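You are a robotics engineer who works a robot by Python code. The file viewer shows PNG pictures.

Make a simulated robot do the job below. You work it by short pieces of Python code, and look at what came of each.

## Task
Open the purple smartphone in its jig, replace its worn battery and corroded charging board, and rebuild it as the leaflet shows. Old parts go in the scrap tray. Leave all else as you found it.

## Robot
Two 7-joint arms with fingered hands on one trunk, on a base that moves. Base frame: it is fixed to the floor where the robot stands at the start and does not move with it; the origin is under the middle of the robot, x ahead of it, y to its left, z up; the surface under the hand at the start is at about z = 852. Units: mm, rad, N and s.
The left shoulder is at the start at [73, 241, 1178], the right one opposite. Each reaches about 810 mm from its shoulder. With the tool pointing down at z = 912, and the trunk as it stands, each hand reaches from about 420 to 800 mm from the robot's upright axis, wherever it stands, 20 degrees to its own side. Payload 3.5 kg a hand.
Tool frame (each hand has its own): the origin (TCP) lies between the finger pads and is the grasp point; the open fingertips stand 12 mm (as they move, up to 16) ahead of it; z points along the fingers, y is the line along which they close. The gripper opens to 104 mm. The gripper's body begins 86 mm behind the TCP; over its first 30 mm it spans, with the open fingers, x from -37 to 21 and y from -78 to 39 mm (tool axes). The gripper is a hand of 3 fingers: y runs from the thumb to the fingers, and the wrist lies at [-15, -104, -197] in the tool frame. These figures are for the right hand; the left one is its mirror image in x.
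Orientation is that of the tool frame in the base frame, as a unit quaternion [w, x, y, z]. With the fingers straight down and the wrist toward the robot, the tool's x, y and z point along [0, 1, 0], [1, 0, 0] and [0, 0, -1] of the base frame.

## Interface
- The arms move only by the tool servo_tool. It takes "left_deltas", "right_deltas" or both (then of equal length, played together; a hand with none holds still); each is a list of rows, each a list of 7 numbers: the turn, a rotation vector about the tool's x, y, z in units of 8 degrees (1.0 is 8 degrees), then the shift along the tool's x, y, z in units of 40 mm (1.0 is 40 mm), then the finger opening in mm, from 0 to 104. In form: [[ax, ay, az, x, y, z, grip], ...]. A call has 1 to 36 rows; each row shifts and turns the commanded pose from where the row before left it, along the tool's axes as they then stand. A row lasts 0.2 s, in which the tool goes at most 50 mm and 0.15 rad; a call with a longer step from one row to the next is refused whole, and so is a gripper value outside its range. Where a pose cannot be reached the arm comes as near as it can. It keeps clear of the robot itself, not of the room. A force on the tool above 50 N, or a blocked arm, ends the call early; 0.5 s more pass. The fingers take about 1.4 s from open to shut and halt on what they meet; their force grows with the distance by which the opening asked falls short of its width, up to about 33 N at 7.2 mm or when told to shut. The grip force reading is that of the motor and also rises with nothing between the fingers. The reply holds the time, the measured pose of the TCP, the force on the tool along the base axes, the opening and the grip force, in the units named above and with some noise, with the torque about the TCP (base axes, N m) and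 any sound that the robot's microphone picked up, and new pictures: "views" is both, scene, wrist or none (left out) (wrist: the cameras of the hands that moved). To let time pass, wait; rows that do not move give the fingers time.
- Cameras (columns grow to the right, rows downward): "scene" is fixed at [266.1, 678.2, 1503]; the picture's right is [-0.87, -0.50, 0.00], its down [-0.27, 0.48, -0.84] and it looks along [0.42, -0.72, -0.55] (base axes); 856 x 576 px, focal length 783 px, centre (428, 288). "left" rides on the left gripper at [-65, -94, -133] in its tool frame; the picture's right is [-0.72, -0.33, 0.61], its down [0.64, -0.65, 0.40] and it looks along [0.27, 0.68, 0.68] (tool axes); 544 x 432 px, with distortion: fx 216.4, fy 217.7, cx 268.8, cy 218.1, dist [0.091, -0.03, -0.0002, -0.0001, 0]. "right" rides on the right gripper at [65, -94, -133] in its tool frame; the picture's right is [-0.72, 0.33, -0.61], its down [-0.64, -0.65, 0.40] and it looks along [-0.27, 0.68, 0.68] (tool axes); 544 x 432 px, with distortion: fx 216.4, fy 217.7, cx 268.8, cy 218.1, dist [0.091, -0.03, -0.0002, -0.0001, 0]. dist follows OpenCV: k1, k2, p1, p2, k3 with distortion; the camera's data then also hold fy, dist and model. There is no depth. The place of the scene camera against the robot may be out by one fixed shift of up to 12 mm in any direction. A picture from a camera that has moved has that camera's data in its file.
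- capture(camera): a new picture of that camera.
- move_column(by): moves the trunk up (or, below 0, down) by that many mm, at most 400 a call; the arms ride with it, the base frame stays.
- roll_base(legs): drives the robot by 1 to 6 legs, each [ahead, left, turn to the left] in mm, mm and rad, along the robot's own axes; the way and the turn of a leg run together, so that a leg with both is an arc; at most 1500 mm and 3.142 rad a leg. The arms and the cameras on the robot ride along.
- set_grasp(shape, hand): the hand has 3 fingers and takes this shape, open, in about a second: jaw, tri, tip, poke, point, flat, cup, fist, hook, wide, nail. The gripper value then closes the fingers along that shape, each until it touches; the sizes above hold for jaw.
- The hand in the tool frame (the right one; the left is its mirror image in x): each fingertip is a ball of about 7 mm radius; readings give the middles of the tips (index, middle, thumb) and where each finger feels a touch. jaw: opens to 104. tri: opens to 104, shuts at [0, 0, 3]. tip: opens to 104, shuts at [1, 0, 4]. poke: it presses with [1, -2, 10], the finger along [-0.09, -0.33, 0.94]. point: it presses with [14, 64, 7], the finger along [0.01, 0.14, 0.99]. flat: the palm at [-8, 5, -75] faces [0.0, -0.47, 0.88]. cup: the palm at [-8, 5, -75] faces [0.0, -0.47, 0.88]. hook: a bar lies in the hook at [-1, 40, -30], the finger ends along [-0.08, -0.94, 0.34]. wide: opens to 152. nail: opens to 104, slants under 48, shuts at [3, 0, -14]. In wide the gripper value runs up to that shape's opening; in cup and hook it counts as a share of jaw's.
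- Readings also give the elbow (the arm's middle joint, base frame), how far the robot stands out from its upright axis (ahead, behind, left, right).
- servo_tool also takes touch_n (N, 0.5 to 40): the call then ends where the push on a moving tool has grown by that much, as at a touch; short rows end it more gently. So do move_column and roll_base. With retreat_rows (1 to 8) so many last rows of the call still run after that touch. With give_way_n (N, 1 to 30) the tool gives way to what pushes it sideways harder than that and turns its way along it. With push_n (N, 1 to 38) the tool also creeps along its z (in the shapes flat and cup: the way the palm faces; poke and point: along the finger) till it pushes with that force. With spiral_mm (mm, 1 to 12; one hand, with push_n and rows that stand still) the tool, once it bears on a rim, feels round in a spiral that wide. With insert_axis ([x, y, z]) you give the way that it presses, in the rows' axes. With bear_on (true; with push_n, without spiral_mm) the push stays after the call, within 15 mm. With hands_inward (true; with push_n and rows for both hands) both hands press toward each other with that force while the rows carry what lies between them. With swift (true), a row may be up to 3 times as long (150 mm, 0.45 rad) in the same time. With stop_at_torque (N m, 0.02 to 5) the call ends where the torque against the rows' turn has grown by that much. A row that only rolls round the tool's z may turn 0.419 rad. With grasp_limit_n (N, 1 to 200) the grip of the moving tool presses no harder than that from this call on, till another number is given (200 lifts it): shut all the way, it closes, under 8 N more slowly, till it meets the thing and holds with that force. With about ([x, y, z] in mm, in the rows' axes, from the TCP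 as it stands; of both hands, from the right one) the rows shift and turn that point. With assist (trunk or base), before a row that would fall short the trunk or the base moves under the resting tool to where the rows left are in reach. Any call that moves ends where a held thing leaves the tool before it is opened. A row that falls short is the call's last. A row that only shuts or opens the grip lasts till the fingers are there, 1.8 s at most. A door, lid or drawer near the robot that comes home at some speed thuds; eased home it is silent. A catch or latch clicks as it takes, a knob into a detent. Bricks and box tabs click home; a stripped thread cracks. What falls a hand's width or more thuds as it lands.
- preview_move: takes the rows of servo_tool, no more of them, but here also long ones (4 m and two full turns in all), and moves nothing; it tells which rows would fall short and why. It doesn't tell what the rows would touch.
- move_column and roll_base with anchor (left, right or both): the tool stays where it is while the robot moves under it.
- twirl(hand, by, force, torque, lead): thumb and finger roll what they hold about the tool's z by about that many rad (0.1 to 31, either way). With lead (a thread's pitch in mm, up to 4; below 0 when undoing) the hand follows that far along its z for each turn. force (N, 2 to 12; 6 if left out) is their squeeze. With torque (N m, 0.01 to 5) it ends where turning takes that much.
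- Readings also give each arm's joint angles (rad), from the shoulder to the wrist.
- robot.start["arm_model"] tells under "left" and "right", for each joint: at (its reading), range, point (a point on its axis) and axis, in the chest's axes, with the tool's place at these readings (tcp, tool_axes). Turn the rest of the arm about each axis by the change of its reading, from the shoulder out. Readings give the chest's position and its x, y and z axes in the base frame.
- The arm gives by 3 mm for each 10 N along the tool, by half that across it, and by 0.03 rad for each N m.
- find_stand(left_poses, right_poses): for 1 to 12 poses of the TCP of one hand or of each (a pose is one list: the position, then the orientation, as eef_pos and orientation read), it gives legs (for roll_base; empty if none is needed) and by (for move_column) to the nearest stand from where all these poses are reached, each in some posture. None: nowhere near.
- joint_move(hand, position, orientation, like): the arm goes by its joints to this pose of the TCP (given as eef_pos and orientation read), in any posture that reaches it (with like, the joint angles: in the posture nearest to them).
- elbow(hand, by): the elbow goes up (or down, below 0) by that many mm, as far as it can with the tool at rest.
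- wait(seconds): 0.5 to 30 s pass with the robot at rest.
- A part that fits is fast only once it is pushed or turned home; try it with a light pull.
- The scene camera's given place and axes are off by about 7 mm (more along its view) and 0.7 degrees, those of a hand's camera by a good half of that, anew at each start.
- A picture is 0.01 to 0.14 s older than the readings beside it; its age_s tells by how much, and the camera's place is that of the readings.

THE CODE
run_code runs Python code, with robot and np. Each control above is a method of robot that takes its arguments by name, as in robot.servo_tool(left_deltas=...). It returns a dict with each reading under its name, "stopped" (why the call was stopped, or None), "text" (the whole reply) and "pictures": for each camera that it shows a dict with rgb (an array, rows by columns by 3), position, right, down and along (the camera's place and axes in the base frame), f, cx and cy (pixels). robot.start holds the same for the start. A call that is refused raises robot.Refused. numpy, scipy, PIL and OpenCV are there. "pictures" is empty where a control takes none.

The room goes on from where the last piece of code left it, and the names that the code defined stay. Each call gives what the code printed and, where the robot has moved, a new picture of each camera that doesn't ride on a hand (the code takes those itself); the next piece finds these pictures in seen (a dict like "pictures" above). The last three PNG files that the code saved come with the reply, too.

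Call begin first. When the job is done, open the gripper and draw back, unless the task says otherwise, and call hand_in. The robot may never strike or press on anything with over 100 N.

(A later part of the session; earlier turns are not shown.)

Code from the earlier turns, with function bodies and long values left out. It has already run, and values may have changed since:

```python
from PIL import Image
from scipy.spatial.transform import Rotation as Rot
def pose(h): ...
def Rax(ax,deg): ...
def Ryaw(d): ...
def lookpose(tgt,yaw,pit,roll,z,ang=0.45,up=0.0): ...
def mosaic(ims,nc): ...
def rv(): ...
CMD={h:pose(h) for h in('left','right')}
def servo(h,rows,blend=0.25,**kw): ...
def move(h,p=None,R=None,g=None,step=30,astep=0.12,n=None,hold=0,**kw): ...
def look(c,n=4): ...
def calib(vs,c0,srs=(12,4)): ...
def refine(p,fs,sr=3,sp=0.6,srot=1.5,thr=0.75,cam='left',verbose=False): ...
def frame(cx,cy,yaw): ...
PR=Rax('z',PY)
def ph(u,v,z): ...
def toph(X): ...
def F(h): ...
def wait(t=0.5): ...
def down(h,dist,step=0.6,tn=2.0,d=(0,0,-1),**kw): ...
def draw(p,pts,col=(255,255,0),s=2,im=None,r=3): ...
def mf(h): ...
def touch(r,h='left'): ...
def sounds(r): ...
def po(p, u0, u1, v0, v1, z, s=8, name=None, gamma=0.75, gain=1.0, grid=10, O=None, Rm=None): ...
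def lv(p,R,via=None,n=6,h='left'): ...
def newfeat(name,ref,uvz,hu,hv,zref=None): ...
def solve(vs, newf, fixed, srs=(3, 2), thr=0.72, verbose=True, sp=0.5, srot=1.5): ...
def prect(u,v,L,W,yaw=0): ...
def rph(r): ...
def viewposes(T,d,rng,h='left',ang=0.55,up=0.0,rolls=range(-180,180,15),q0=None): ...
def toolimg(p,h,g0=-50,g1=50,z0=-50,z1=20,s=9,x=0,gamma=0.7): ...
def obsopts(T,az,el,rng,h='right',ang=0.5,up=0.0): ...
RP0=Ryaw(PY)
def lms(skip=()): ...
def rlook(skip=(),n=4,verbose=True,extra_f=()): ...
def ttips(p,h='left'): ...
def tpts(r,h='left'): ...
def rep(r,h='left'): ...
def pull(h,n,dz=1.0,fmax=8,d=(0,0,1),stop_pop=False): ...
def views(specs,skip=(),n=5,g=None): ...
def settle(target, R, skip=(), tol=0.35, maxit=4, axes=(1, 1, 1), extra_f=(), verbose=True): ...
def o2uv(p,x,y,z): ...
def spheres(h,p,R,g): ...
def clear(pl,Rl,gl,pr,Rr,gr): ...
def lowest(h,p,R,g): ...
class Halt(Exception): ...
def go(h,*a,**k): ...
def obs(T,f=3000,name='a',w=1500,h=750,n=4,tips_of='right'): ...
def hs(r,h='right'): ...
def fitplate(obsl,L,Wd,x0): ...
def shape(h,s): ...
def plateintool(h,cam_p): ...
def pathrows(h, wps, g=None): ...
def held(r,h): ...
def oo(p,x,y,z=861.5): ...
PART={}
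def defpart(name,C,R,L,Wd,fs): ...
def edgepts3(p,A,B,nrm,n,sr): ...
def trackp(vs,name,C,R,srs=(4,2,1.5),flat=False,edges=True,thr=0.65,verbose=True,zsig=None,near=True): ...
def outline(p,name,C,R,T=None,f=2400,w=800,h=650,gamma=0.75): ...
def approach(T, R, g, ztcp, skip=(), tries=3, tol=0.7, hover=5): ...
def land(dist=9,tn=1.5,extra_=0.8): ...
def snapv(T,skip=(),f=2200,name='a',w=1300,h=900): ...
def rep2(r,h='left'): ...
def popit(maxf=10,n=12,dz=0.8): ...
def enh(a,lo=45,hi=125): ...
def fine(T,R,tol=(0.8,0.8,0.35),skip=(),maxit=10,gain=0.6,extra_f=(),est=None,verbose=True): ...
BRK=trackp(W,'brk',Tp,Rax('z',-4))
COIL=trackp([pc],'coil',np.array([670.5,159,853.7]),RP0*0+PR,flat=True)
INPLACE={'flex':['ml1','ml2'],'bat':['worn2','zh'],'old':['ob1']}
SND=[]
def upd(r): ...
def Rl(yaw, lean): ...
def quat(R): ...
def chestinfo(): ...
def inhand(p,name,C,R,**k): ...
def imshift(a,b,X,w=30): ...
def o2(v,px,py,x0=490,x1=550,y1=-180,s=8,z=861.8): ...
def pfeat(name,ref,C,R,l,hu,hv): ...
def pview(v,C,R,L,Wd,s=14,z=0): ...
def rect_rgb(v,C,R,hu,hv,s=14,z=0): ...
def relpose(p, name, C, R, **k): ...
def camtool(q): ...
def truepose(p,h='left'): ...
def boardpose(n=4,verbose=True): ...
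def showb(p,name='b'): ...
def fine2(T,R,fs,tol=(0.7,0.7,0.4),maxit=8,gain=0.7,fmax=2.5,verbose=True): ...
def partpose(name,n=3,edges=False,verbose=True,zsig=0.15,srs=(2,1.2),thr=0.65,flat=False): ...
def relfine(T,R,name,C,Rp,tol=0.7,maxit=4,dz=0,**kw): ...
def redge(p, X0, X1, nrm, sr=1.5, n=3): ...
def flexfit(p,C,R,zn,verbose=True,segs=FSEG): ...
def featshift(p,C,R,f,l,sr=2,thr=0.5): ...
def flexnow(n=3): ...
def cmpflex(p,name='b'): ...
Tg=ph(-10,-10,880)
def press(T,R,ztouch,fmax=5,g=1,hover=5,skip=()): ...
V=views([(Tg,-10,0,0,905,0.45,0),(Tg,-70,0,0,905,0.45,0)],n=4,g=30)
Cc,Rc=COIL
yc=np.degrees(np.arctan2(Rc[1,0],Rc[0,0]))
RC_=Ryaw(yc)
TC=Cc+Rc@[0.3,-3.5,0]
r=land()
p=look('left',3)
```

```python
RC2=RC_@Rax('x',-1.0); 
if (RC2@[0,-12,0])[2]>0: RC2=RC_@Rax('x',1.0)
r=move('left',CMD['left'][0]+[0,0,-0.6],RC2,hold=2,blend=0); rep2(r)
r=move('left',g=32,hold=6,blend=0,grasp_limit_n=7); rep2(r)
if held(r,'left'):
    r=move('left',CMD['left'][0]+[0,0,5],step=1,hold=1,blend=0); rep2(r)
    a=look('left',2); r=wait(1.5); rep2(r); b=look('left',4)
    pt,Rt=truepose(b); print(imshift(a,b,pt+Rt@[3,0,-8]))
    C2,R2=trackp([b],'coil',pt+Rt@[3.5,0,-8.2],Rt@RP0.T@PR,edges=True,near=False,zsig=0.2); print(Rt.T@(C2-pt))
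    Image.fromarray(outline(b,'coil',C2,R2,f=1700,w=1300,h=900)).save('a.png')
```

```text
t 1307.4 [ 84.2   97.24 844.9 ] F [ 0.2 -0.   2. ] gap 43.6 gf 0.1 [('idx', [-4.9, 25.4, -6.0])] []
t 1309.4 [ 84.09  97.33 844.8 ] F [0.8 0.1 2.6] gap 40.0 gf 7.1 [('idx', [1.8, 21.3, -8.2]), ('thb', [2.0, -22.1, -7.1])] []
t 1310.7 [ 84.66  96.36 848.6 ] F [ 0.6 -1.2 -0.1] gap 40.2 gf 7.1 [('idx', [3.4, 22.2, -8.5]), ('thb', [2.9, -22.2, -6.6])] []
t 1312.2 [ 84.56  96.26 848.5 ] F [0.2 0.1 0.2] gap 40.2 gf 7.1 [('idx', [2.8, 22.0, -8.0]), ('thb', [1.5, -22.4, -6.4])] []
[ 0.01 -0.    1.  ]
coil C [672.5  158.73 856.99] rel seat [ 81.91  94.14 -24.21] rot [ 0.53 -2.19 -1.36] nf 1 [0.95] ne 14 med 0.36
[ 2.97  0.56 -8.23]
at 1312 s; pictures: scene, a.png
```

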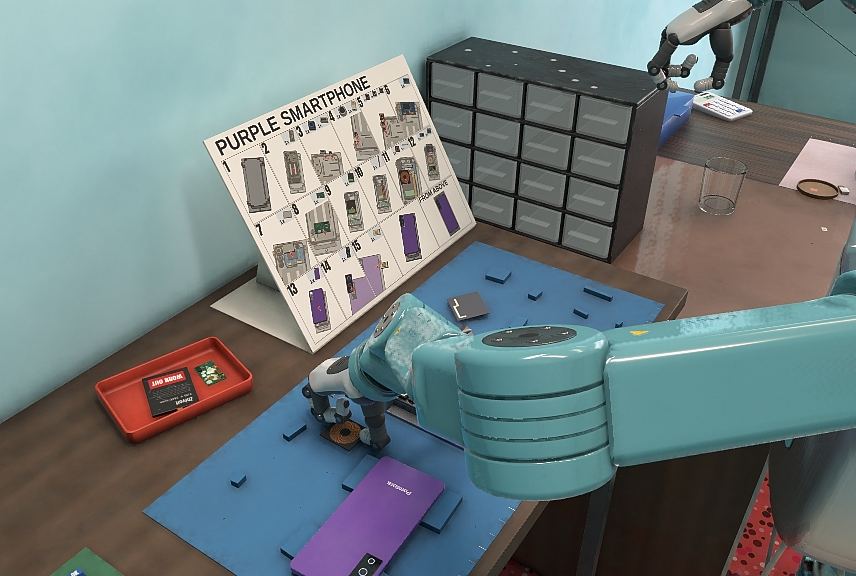

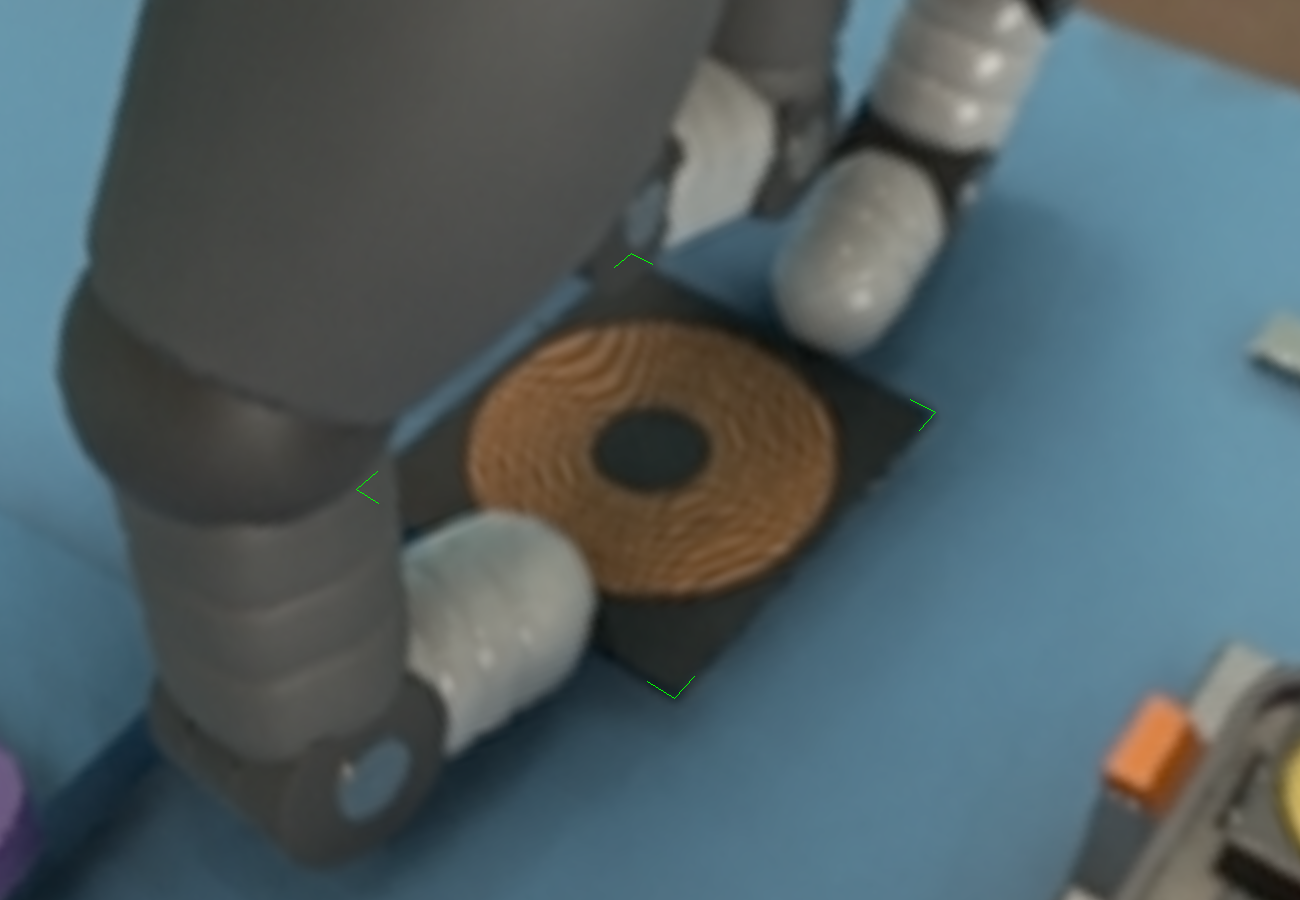

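```python
C2,R2=trackp([b],'coil',pt+Rt@[2.8,0.2,-8.7],R2,edges=True,near=False,zsig=0.05); print(Rt.T@(C2-pt))
CH,RH=Rt.T@(C2-pt),Rt.T@R2
yaw_err=Rot.from_matrix(PR.T@R2).as_euler('xyz',degrees=True)[2]
RS=Rax('z',-yaw_err)@CMD['left'][1]
Ts=PART['coil']['C']-RS@CH; print(toph(Ts))
p0=CMD['left'][0]
rows=pathrows('left',[([p0[0],p0[1],886],None,6),(Ts+[0,0,13],RS,10),(Ts+[0,0,5],None,3)])
r=servo('left',rows,blend=0); rep2(r); wait(0.5)
def lineup(name,h=2.5,tol=0.45,maxit=6,**kw):
    for k in range(maxit):
        p,e,rot,C2,R2=partpose(name,**kw); err=np.array([0,0,h])-e
        if np.abs(err[:2]).max()<tol and abs(err[2])<1: break
        go('left',CMD['left'][0]+PR@(err*0.7),hold=2,blend=0)
    return p,e,rot,C2,R2
def sink(name,e,fmax=2.5,maxit=9,dz=0.7,**kw):
    n0=len(SND)
    for k in range(maxit):
        err=-e.copy(); err[2]=0
        r=move('left',CMD['left'][0]+PR@(err*0.5)+[0,0,-dz],hold=2,blend=0); rep2(r)
        p,e,rot,C2,R2=partpose(name,n=2,**kw)
        if r['stopped'] or len(SND)>n0 or r['left_mean force'][2]>fmax: break
    return p,e,rot,C2,R2
p,e,rot,C2,R2=lineup('coil',flat=True)
if held(wait(0.5),'left'): p,e,rot,C2,R2=sink('coil',e,flat=True)
Image.fromarray(outline(p,'coil',PART['coil']['C'],PR,f=1700,w=1300,h=900)).save('a.png')
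```

```text
coil C [672.09 158.44 857.46] rel seat [ 81.51  93.83 -23.74] rot [ 0.38 -2.06 -1.35] nf 1 [0.96] ne 15 med 0.39
[ 2.67  0.16 -8.7 ]
[  4.25   3.48 872.5 ]
t 1316.3 [  3.23   4.32 878.5 ] F [ 0.6 -0.2 -1.5] gap 37.9 gf 6.5 [('idx', [2.3, 22.5, -7.2]), ('thb', [2.5, -20.8, -8.0])] []
tcp [  3.18   4.44 878.27] rel seat [-0.44  0.75  5.78] rot [ 0.3 -2.2  0.1] rigid [-1.02  0.95  5.78] lm
tcp [  3.26   4.57 875.69] rel seat [-0.36  0.87  3.2 ] rot [ 0.3 -2.2  0.1] rigid [-0.94  1.08  3.2 ] lm
tcp [  3.82   3.71 875.59] rel seat [0.2  0.01 3.1 ] rot [ 0.3 -2.2  0.1] rigid [-0.38  0.22  3.1 ] lm
t 1319.4 [  3.65   4.04 875.3 ] F [-0.4  0.4  0.2] gap 37.9 gf 6.9 [('idx', [2.7, 23.0, -6.9]), ('thb', [1.7, -20.8, -7.6])] []
tcp [  3.82   3.76 874.56] rel seat [0.21 0.07 2.07] rot [ 0.3 -2.2  0.1] rigid [-0.38  0.27  2.07] lm
t 1320.1 [  3.04   2.5  873.2 ] F [-0.6  0.7 -0.1] gap 37.9 gf 6.9 [('idx', [2.9, 22.8, -7.1]), ('thb', [2.0, -21.3, -7.6])] []
tcp [  4.36   2.71 874.65] rel seat [ 0.75 -0.99  2.15] rot [ 0.3 -2.2  0.1] rigid [ 0.16 -0.78  2.15] lm
t 1320.9 [  3.92   4.46 874.4 ] F [0.3 0.2 0.4] gap 37.9 gf 7.4 [('idx', [2.3, 23.5, -7.5]), ('thb', [1.5, -20.7, -7.7])] []
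tcp [  3.77   3.61 873.66] rel seat [ 0.15 -0.03  1.17] rot [ 0.3 -2.2  0.1] rigid [-0.42  0.12  1.17] lm
t 1321.7 [  4.12   4.48 873.9 ] F [0.3 0.6 1.1] gap 38.4 gf 7.4 [('idx', [3.4, 21.6, -8.3]), ('thb', [4.3, -22.2, -7.1])] []
tcp [  3.96   3.64 873.16] rel seat [-0.01  0.87  0.66] rot [ 0.2 -2.3  0.1] rigid [-0.24  0.16  0.66] lm
   >> 1322.4 heard: snap
t 1322.4 [  3.11   3.01 874.  ] F [ 0.  -1.1  2.6] gap 38.6 gf 6.5 [('idx', [3.2, 22.0, -8.5]), ('thb', [2.8, -21.6, -7.0])] ['heard: snap']
tcp [  3.65   2.78 873.16] rel seat [-0.37 -0.46  0.66] rot [ 0.3 -2.3  0. ] rigid [-0.55 -0.71  0.66] lm
at 1322 s; pictures: scene, a.png
```

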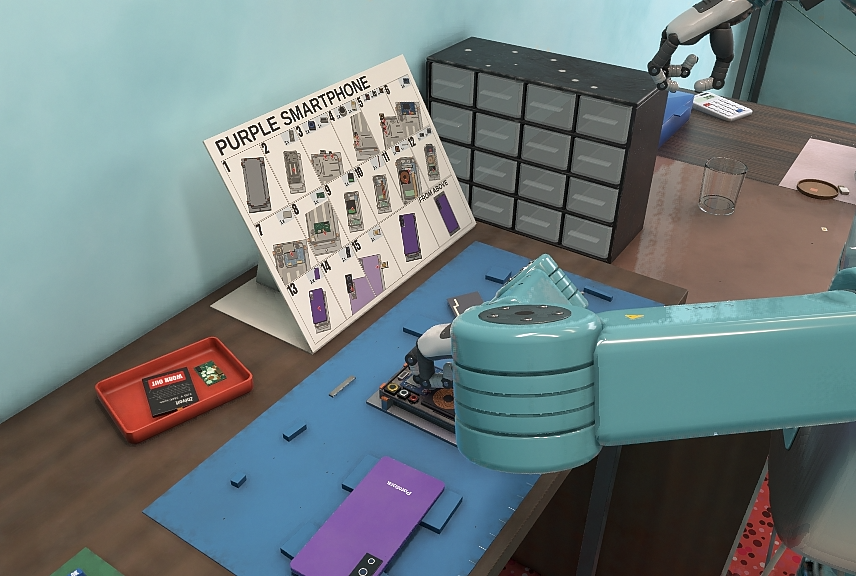

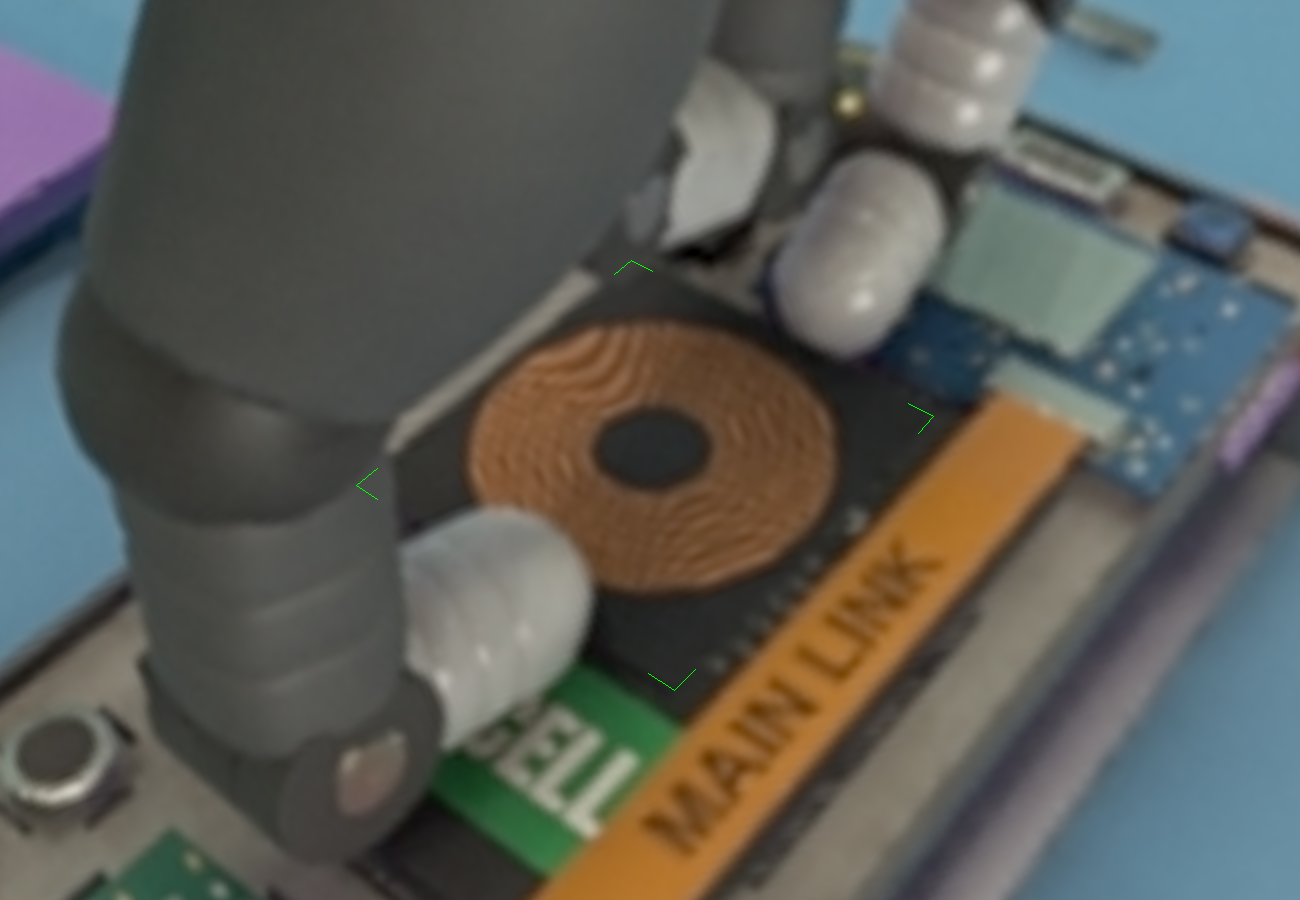

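```python
r=move('left',g=43,hold=3,blend=0); rep(r)
r=go('left',CMD['left'][0]+[0,0,8],step=2); rep(r); r=go('left',CMD['left'][0]+[0,0,20],step=10)
INPLACE['nbat']=['nbL']
Tg=ph(10,-5,880)
V=views([(Tg,-10,0,0,905,0.45,0),(Tg,-70,0,0,905,0.45,0)],n=4,g=30)
trackp(V,'coil',PART['coil']['C'],PR,edges=False,flat=True); trackp(V,'coil',PART['coil']['C'],PR,edges=True,srs=(1.5,1)); trackp(V,'flex',PART['flex']['C'],PR,edges=False)
Image.fromarray(mosaic([po(v,-85,60,-42,42,881,s=6) for v in V],2)).save('a.png')
print(SND[-3:])
print([(f['name'],l.round(1),f['hu'],f['hv']) for f,l,_,_ in PART['brk']['fs']],toph(PART['brk']['C']),PART['brk']['L'],PART['brk']['W'])
```

```text
[  3.53   4.24 873.1 ] F [ 0.  -1.   2.1] gap 43.6 gf 0.0 [('thb', [-20.2, 6.6, 880.8])] []
[  3.21   3.11 881.2 ] F [ 0.1 -0.4 -0.5] gap 44.0 gf 0.0 [] []
coil C [584.83  70.01 881.2 ] rel seat [ 0.15 -0.05  0.  ] rot [0. 0. 0.] nf 2 [0.99 0.99] ne 0 med 0.17
coil C [584.76  70.07 881.36] rel seat [0.07 0.01 0.16] rot [-1.73  2.34 -1.12] nf 2 [0.98 0.99] ne 28 med 0.33
flex C [565.89  43.13 880.77] rel seat [ 0.02 -0.02  0.07] rot [ 0.08 -0.07  0.32] nf 6 [0.96 0.95 0.95 0.98 0.94 0.96] ne 0 med 0.28
[(1272.9, 'heard: pop'), (1287.8, 'heard: snap'), (1322.4, 'heard: snap')]
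[('brk', array([ 0.2,  0.4, -0.1]), 5, 24)] [ 36.5 -10.5 881.3] 7.3 44.1
at 1331 s; pictures: scene, a.png
```

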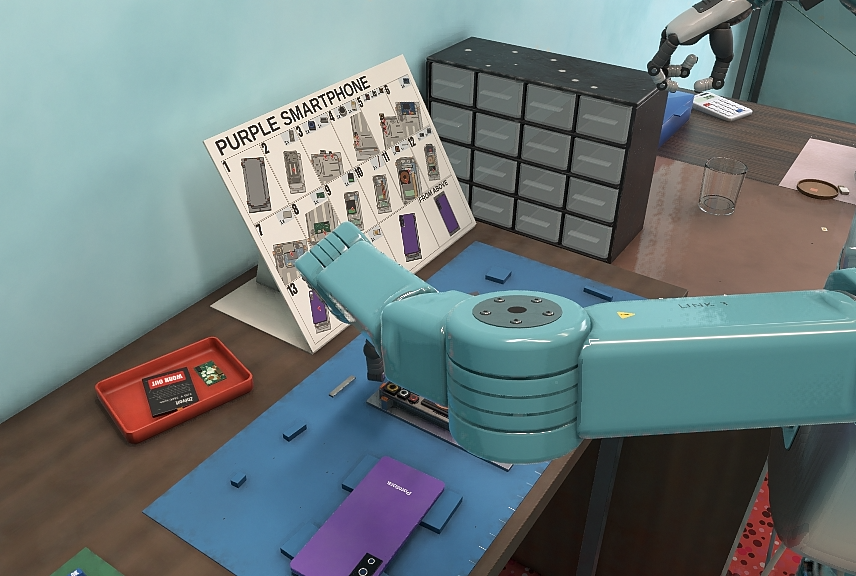

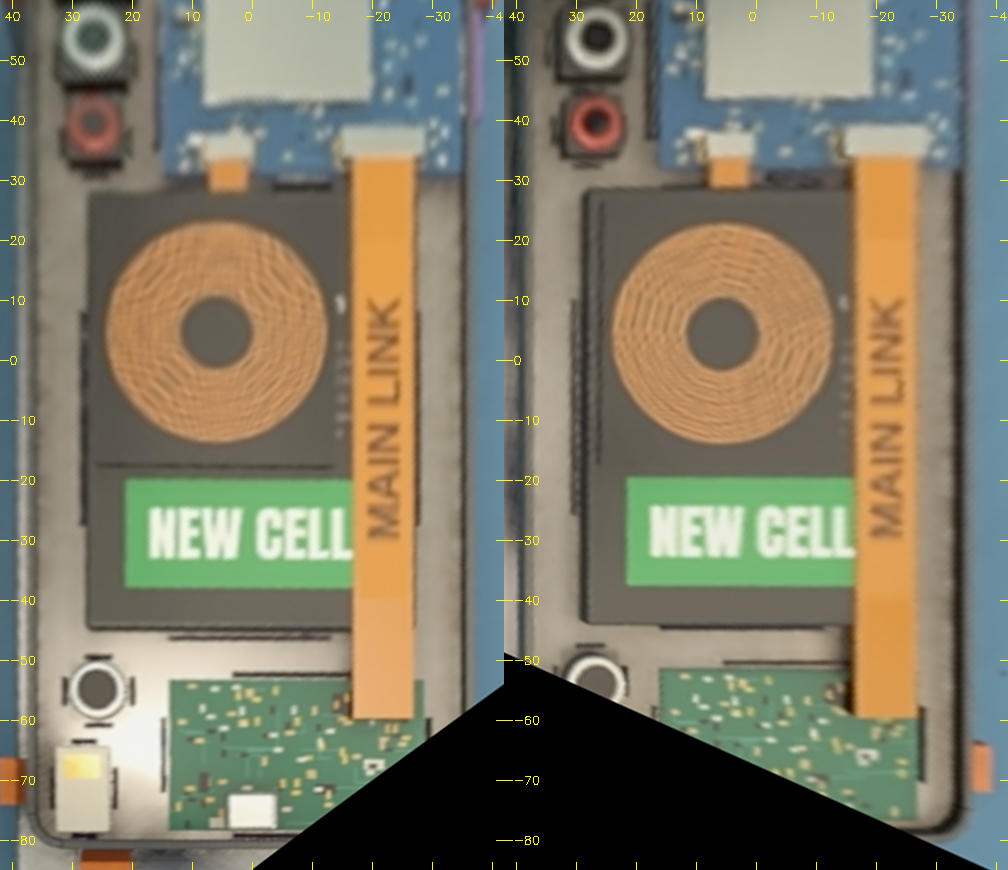

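```python
INPLACE['coil']=['coil']
go('left',CMD['left'][0]+[0,0,10],step=15,g=13)
Tk=BRK[0]; VV=[]
for yaw in (-35,10):
    p_,R_=lookpose(Tk,yaw,0,0,893,0.45); print(p_)
    VV.append(refine(lv(p_,R_,via=[0,0,10],n=4),lms(),verbose=True))
Ck,Rk=trackp(VV,'brk',BRK[0],BRK[1],flat=True,srs=(2,1.5,1))
yk=np.degrees(np.arctan2(Rk[1,0],Rk[0,0])); RK=Ryaw(yk); TK=Ck+Rk@[0.5,2.0,0]; TK[2]=846.4
go('left',TK+[0,0,45],RK,step=20); go('left',TK+[0,0,5],step=8,hold=2)
p=fine2(TK+[0,0,4],RK,lms(),tol=(1.2,1,1),maxit=3)
p=fine2(TK,RK,lms(),tol=(1.5,1.2,0.3),maxit=8)
r=wait(0.5); rep2(r); print(np.array(r['left_fingertips'])[[0,2]].tolist())
p=rlook(); print(truepose(p)[0]-TK); Image.fromarray(outline(p,'brk',Ck,Rk,f=2000,w=1300,h=900)).save('a.png')
```

```text
[770.36 153.17 893.  ]
['13', '14', 'p13', 'p14', 'p7'] d [-0.2  -0.23 -0.43 -0.7   0.3   0.08] rms 0.05812685568287445
[712.18 168.41 893.  ]
['ringY', 'p13'] d [ 0.67 -0.39 -0.06  0.05 -0.39  0.39] rms 0.025300181135589375
brk C [723.    90.55 855.72] rel seat [104.4   46.02 -25.58] rot [ 0.88 -1.31 -0.78] nf 2 [0.85 0.83] ne 52 med 0.24
  e(tool) [2.17 0.8  0.87] lm [-0.34  0.   -0.41]
  e(tool) [ 0.15 -0.28  0.87] lm 
  e(tool) [ 0.15 -0.28  4.87] lm [-0.42  0.03 -0.39]
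  e(tool) [ 0.24 -0.29  1.06] lm 
  e(tool) [ 0.23 -0.3   0.96] lm 
  e(tool) [-0.39  0.47  0.06] lm 
t 1342.7 [141.97  39.14 846.2 ] F [0.4 0.5 0.4] gap 13.8 gf 0.1 [] []
[[-3.2, 13.5, -14.9], [-2.7, -14.4, -15.1]]
['ringY', '13', 'p13', 'ear', 'fcam', 'mbR'] d [ 0.4  -0.39 -1.12  0.83  0.61  0.98] rms 0.20930907199160723
[-0.39  0.54  0.05]
at 1343 s; pictures: scene, a.png
```

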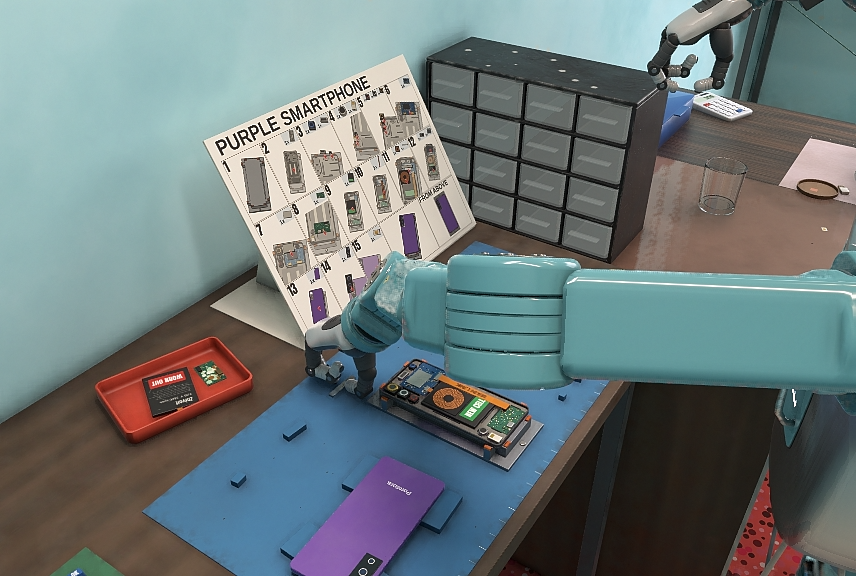

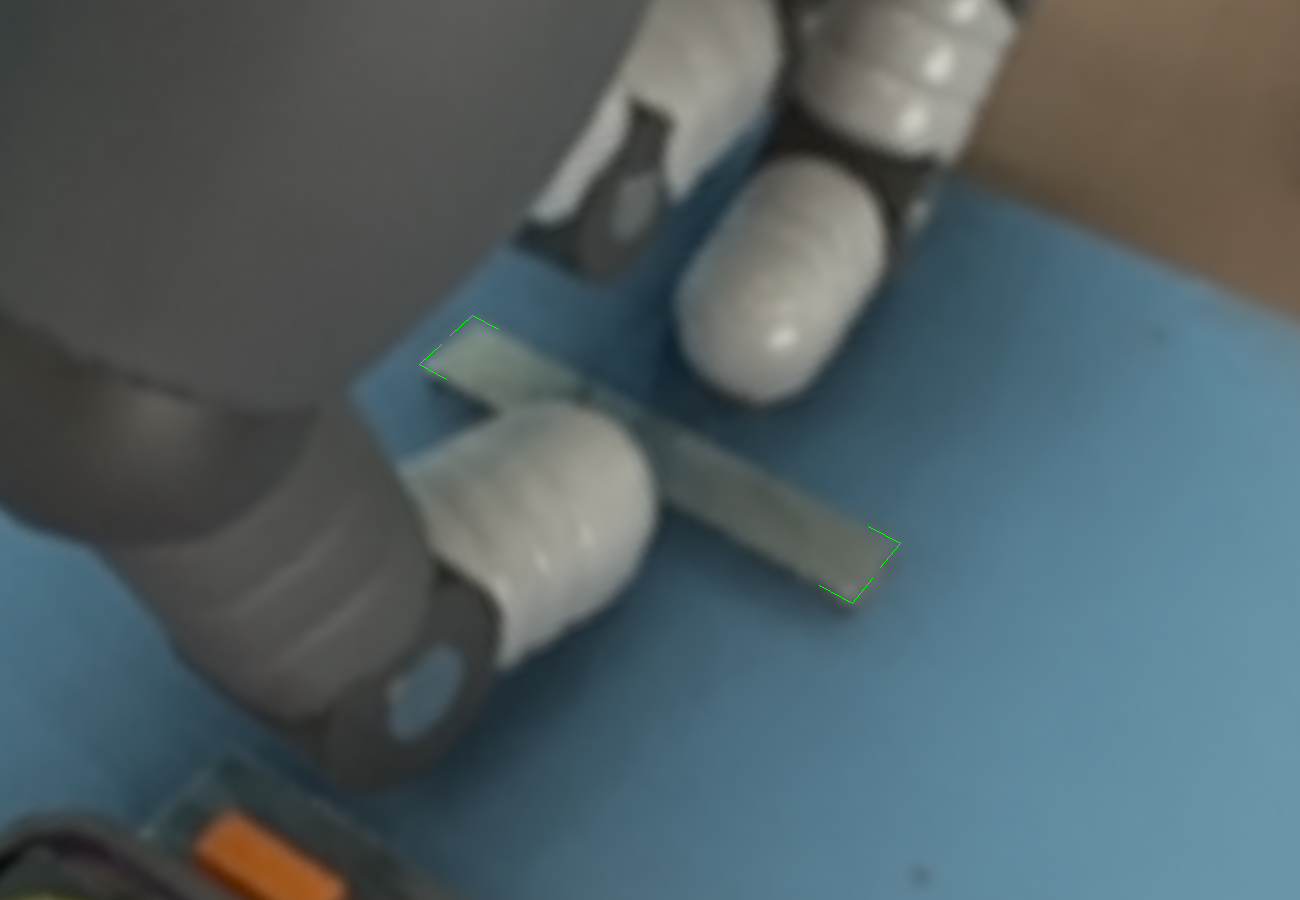

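```python
r=move('left',g=0,hold=7,blend=0,grasp_limit_n=4); rep2(r)
if held(r,'left'):
    r=move('left',CMD['left'][0]+[0,0,4],step=1,hold=1,blend=0); rep2(r)
    a=look('left',2); r=wait(1.5); rep2(r)
b=look('left',5)
pt,Rt=truepose(b); print(imshift(a,b,pt+Rt@[-18,0,-9]))
C2,R2=trackp([b],'brk',pt+Rt@[-2.4,-1.3,-9.1],Rt@RP0.T@PR,edges=True,zsig=0.1,srs=(2.5,1.5,1),thr=0.9); print(Rt.T@(C2-pt))
Image.fromarray(outline(b,'brk',C2,R2,f=2000,w=1300,h=900)).save('a.png')
```

```text
t 1345.1 [141.97  39.14 846.2 ] F [ 0.1  0.  -0.1] gap 0.0 gf 3.2 [('thb', [-4.3, -4.3, -10.8])] []
None
brk C [721.5   91.48 854.86] rel seat [102.84  46.85 -26.44] rot [-0.12 -1.68 -4.34] nf 0 [] ne 20 med 0.13
[-2.35 -2.38 -9.1 ]
at 1345 s; pictures: scene, a.png
```

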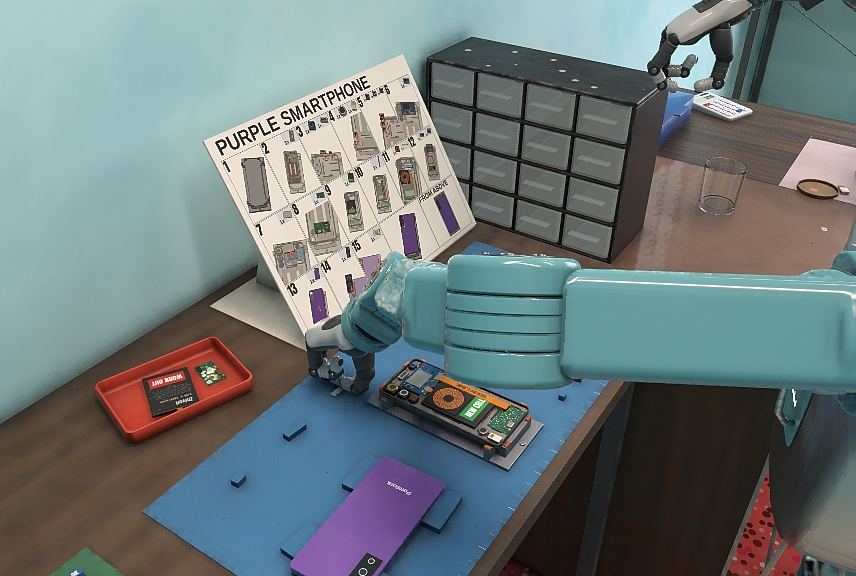

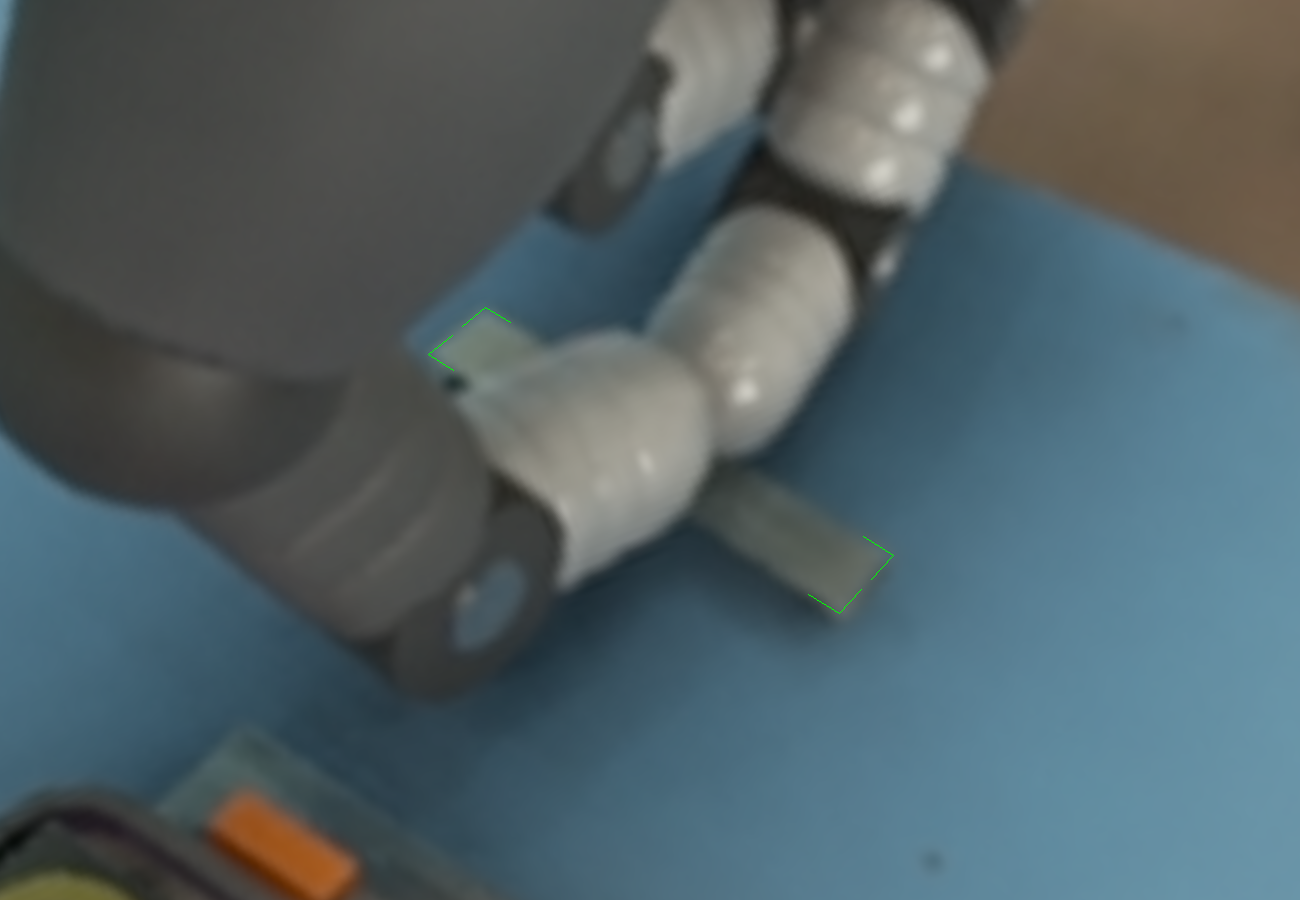

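```python
a0=b
r=move('left',CMD['left'][0]+[0,0,4],step=1,hold=1,blend=0); rep2(r)
a=look('left',2); r=wait(1.5); rep2(r); b=look('left',5)
pt,Rt=truepose(b)
C3,R3=trackp([b],'brk',pt+Rt@[-2.4,-1.3,-10],Rt@RP0.T@PR@Rax('z',-3),edges=True,zsig=0.1,srs=(3,1.5,1),thr=0.9); print(Rt.T@(C3-pt))
Image.fromarray(outline(b,'brk',C3,R3,f=2000,w=1300,h=900)).save('a.png')
```

```text
t 1346.2 [142.14  38.05 850.7 ] F [-0.1  0.1 -0.5] gap 0.0 gf 3.8 [('thb', [-4.5, -5.3, -11.4])] []
t 1347.7 [142.15  37.95 850.7 ] F [ 0.2  0.1 -0.2] gap 0.0 gf 4.2 [('thb', [-4.1, -5.3, -10.6])] []
brk C [721.61  91.01 859.83] rel seat [102.98  46.38 -21.47] rot [-0.3  -3.02 -4.33] nf 0 [] ne 21 med 0.19
[ -2.89  -3.01 -10.01]
at 1348 s; pictures: scene, a.png
```

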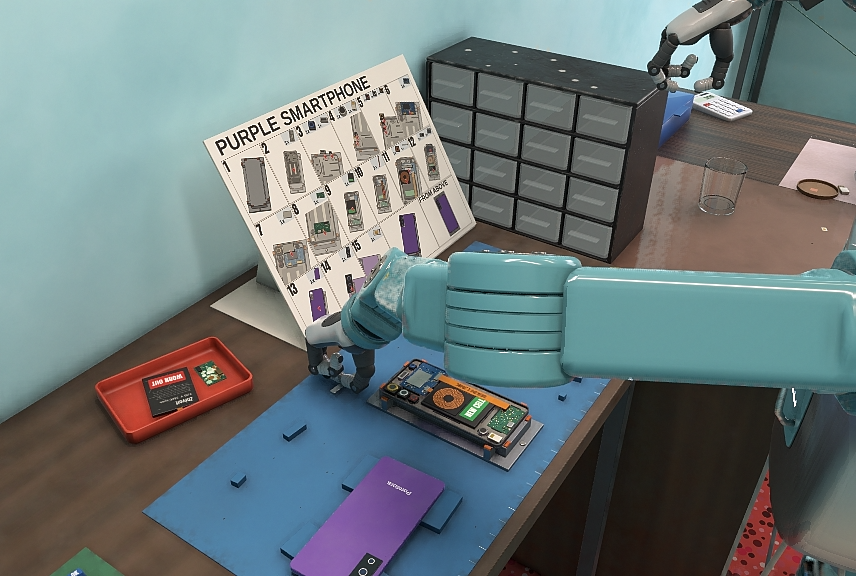

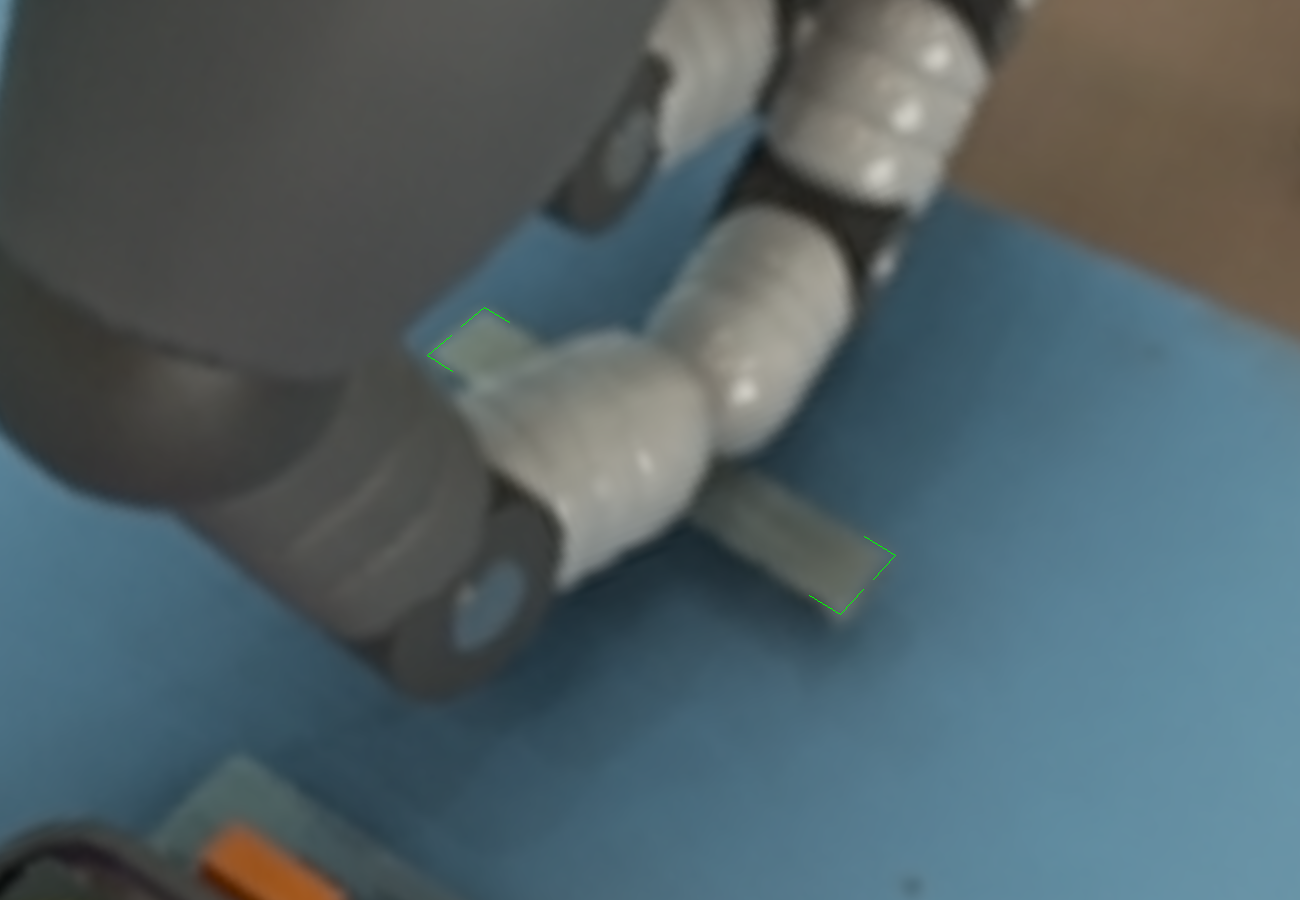

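```python
r=down('left',8,step=0.6,tn=1.2,blend=0); rep2(r); print(pose('left')[0])
r=move('left',g=13,hold=4,blend=0); rep2(r)
r=go('left',CMD['left'][0]+[0,0,1.5],hold=2,blend=0)
p=rlook(n=4); Ck,Rk=trackp([p],'brk',Ck+[-1,0,0],Rk@Rax('z',-2),flat=True,srs=(3,1.5,1),thr=0.9)
Image.fromarray(outline(p,'brk',Ck,Rk,f=2000,w=1300,h=900)).save('a.png')
```

```text
STOPPED: stopped in row 11 (left hand): the force on the tool changed by as much as was asked; the commanded pose now lies on the row's line, as far along as the tool got
t 1350.3 [141.65  39.42 844.6 ] F [-0.3  1.   0.4] gap 0.0 gf 3.9 [('thb', [-4.7, -5.8, -10.9])] []
[724.   94.4 844.6]
t 1352.1 [141.77  39.13 844.8 ] F [ 0.1 -0.1  0.9] gap 13.9 gf 0.0 [('idx', [-5.6, 12.3, -6.6])] []
['ringY', '13', 'p13', 'ear', 'fcam', 'mbR'] d [ 0.14 -0.56 -0.33  0.38  0.46  0.81] rms 0.17580421209995098
brk C [718.86  90.29 855.72] rel seat [100.29  45.49 -25.58] rot [ 0.93 -1.28 -7.02] nf 0 [] ne 22 med 0.22
at 1353 s; pictures: scene, a.png
```

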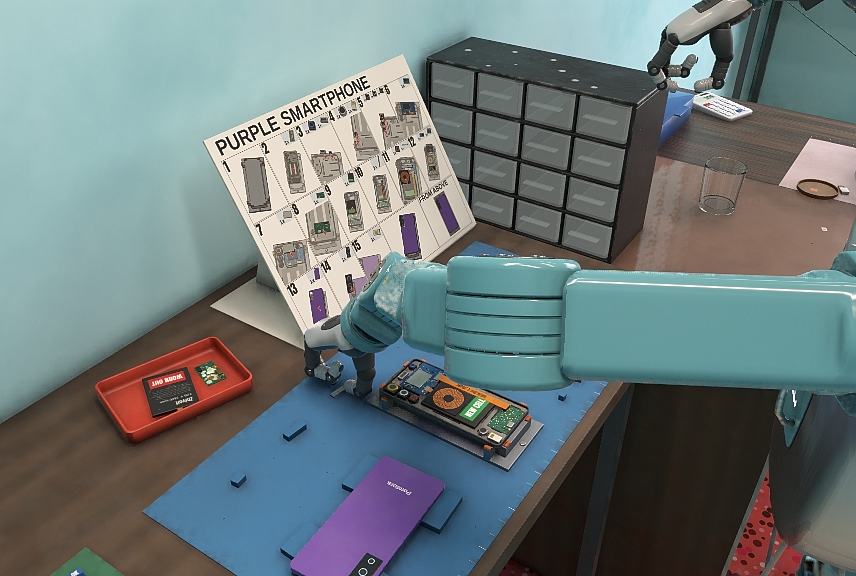

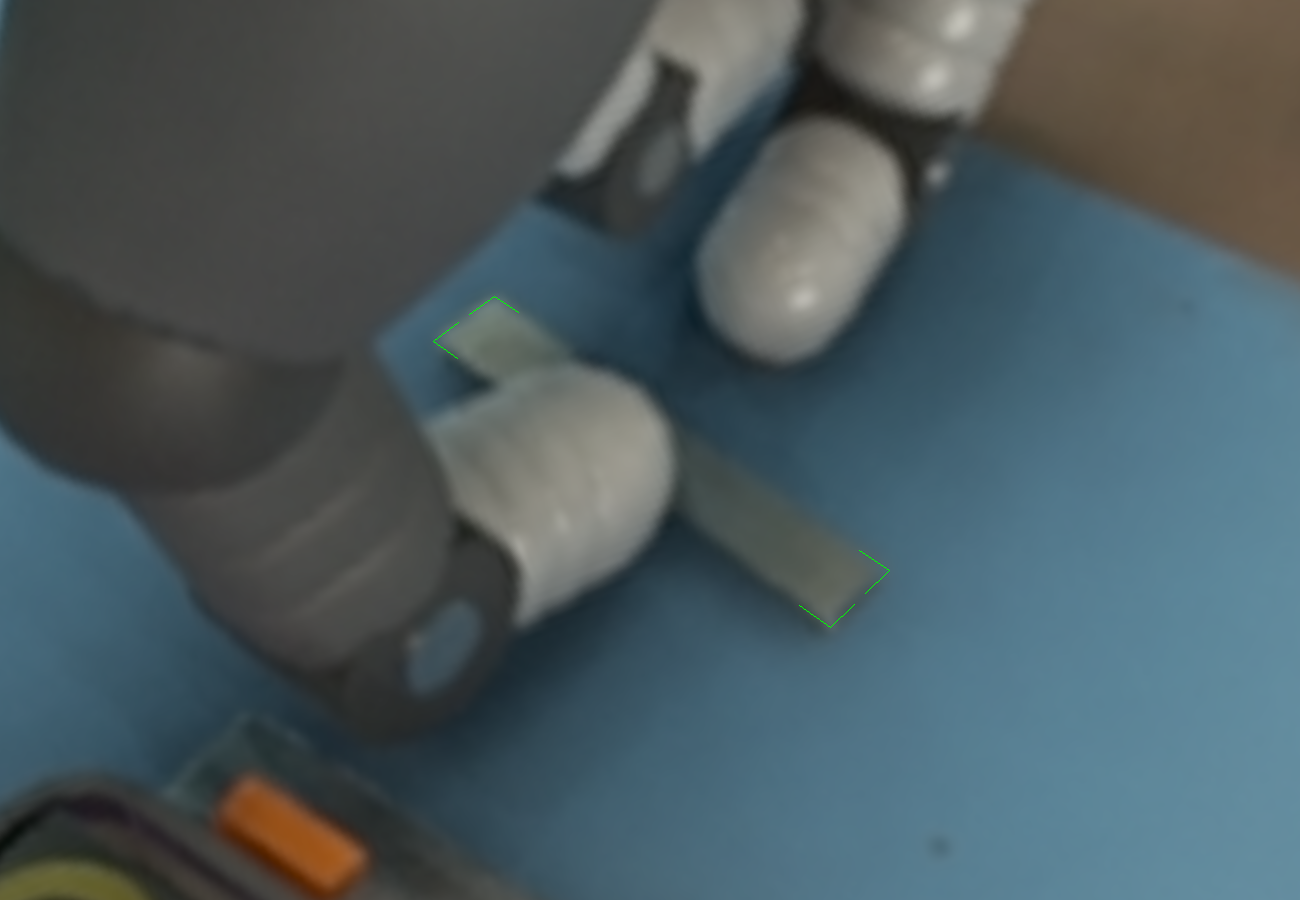

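```python
r=move('left',g=19,hold=3,blend=0); rep2(r)
r=go('left',CMD['left'][0]+[0,0,10],step=2,hold=1); rep2(r)
p=rlook(n=4); Ck,Rk=trackp([p],'brk',Ck,Rk,flat=True,srs=(3,1.5,1),thr=0.9)
yk=np.degrees(np.arctan2(Rk[1,0],Rk[0,0])); RK=Ryaw(yk); TK=Ck+Rk@[0.8,2.5,0]; TK[2]=847.4
go('left',TK+[0,0,5],RK,g=13,step=4,hold=2)
p=fine2(TK+[0,0,4],RK,lms(),tol=(1.2,0.8,1),maxit=3)
p=fine2(TK,RK,lms(),tol=(1.5,1.0,0.25),maxit=8)
r=wait(0.5); rep2(r)
p=rlook(); print(truepose(p)[0]-TK, pose('left')[0]-TK); Image.fromarray(outline(p,'brk',Ck,Rk,f=2000,w=1300,h=900)).save('a.png')
```

```text
t 1354.0 [140.74  39.56 846.9 ] F [ 0.1 -0.2 -0. ] gap 18.1 gf 0.0 [] []
t 1355.4 [140.88  38.97 858.  ] F [-0.   0.2  0.1] gap 18.1 gf 0.0 [] []
['ringY', '13', 'p13', 'ear', 'fcam', 'mbR'] d [-0.14 -0.44 -0.    0.65  0.08 -0.16] rms 0.18010433267200984
brk C [718.82  90.14 855.72] rel seat [100.26  45.34 -25.58] rot [ 0.93 -1.28 -6.77] nf 0 [] ne 19 med 0.23
  e(tool) [ 1.4  -0.41  1.06] lm [0.04 0.31 0.61]
  e(tool) [-0.19 -0.64  1.25] lm 
  e(tool) [-0.92  0.07  0.27] lm 
  e(tool) [-0.91  0.07  4.26] lm [0.06 0.3  0.59]
  e(tool) [-0.05  0.32  0.91] lm 
  e(tool) [ 0.74 -0.32 -0.39] lm 
  e(tool) [ 0.81 -0.32 -0.34] lm 
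  e(tool) [-0.6  -0.48  0.87] lm 
  e(tool) [-0.    0.15 -0.21] lm 
t 1362.0 [137.2   37.03 847.4 ] F [-0.1  0.3  0.1] gap 13.2 gf 0.1 [] []
['ringY', 'ringW', 'clipLF', 'clipRF', '13', 'p13', 'ear', 'fcam', 'mbR', 'shield'] d [-0.65 -0.66 -0.49 -0.59 -0.64 -2.41] rms 0.2705301568807419
[-0.17  0.05 -0.18] [-0.66 -0.15  0.  ]
at 1362 s; pictures: scene, a.png
```

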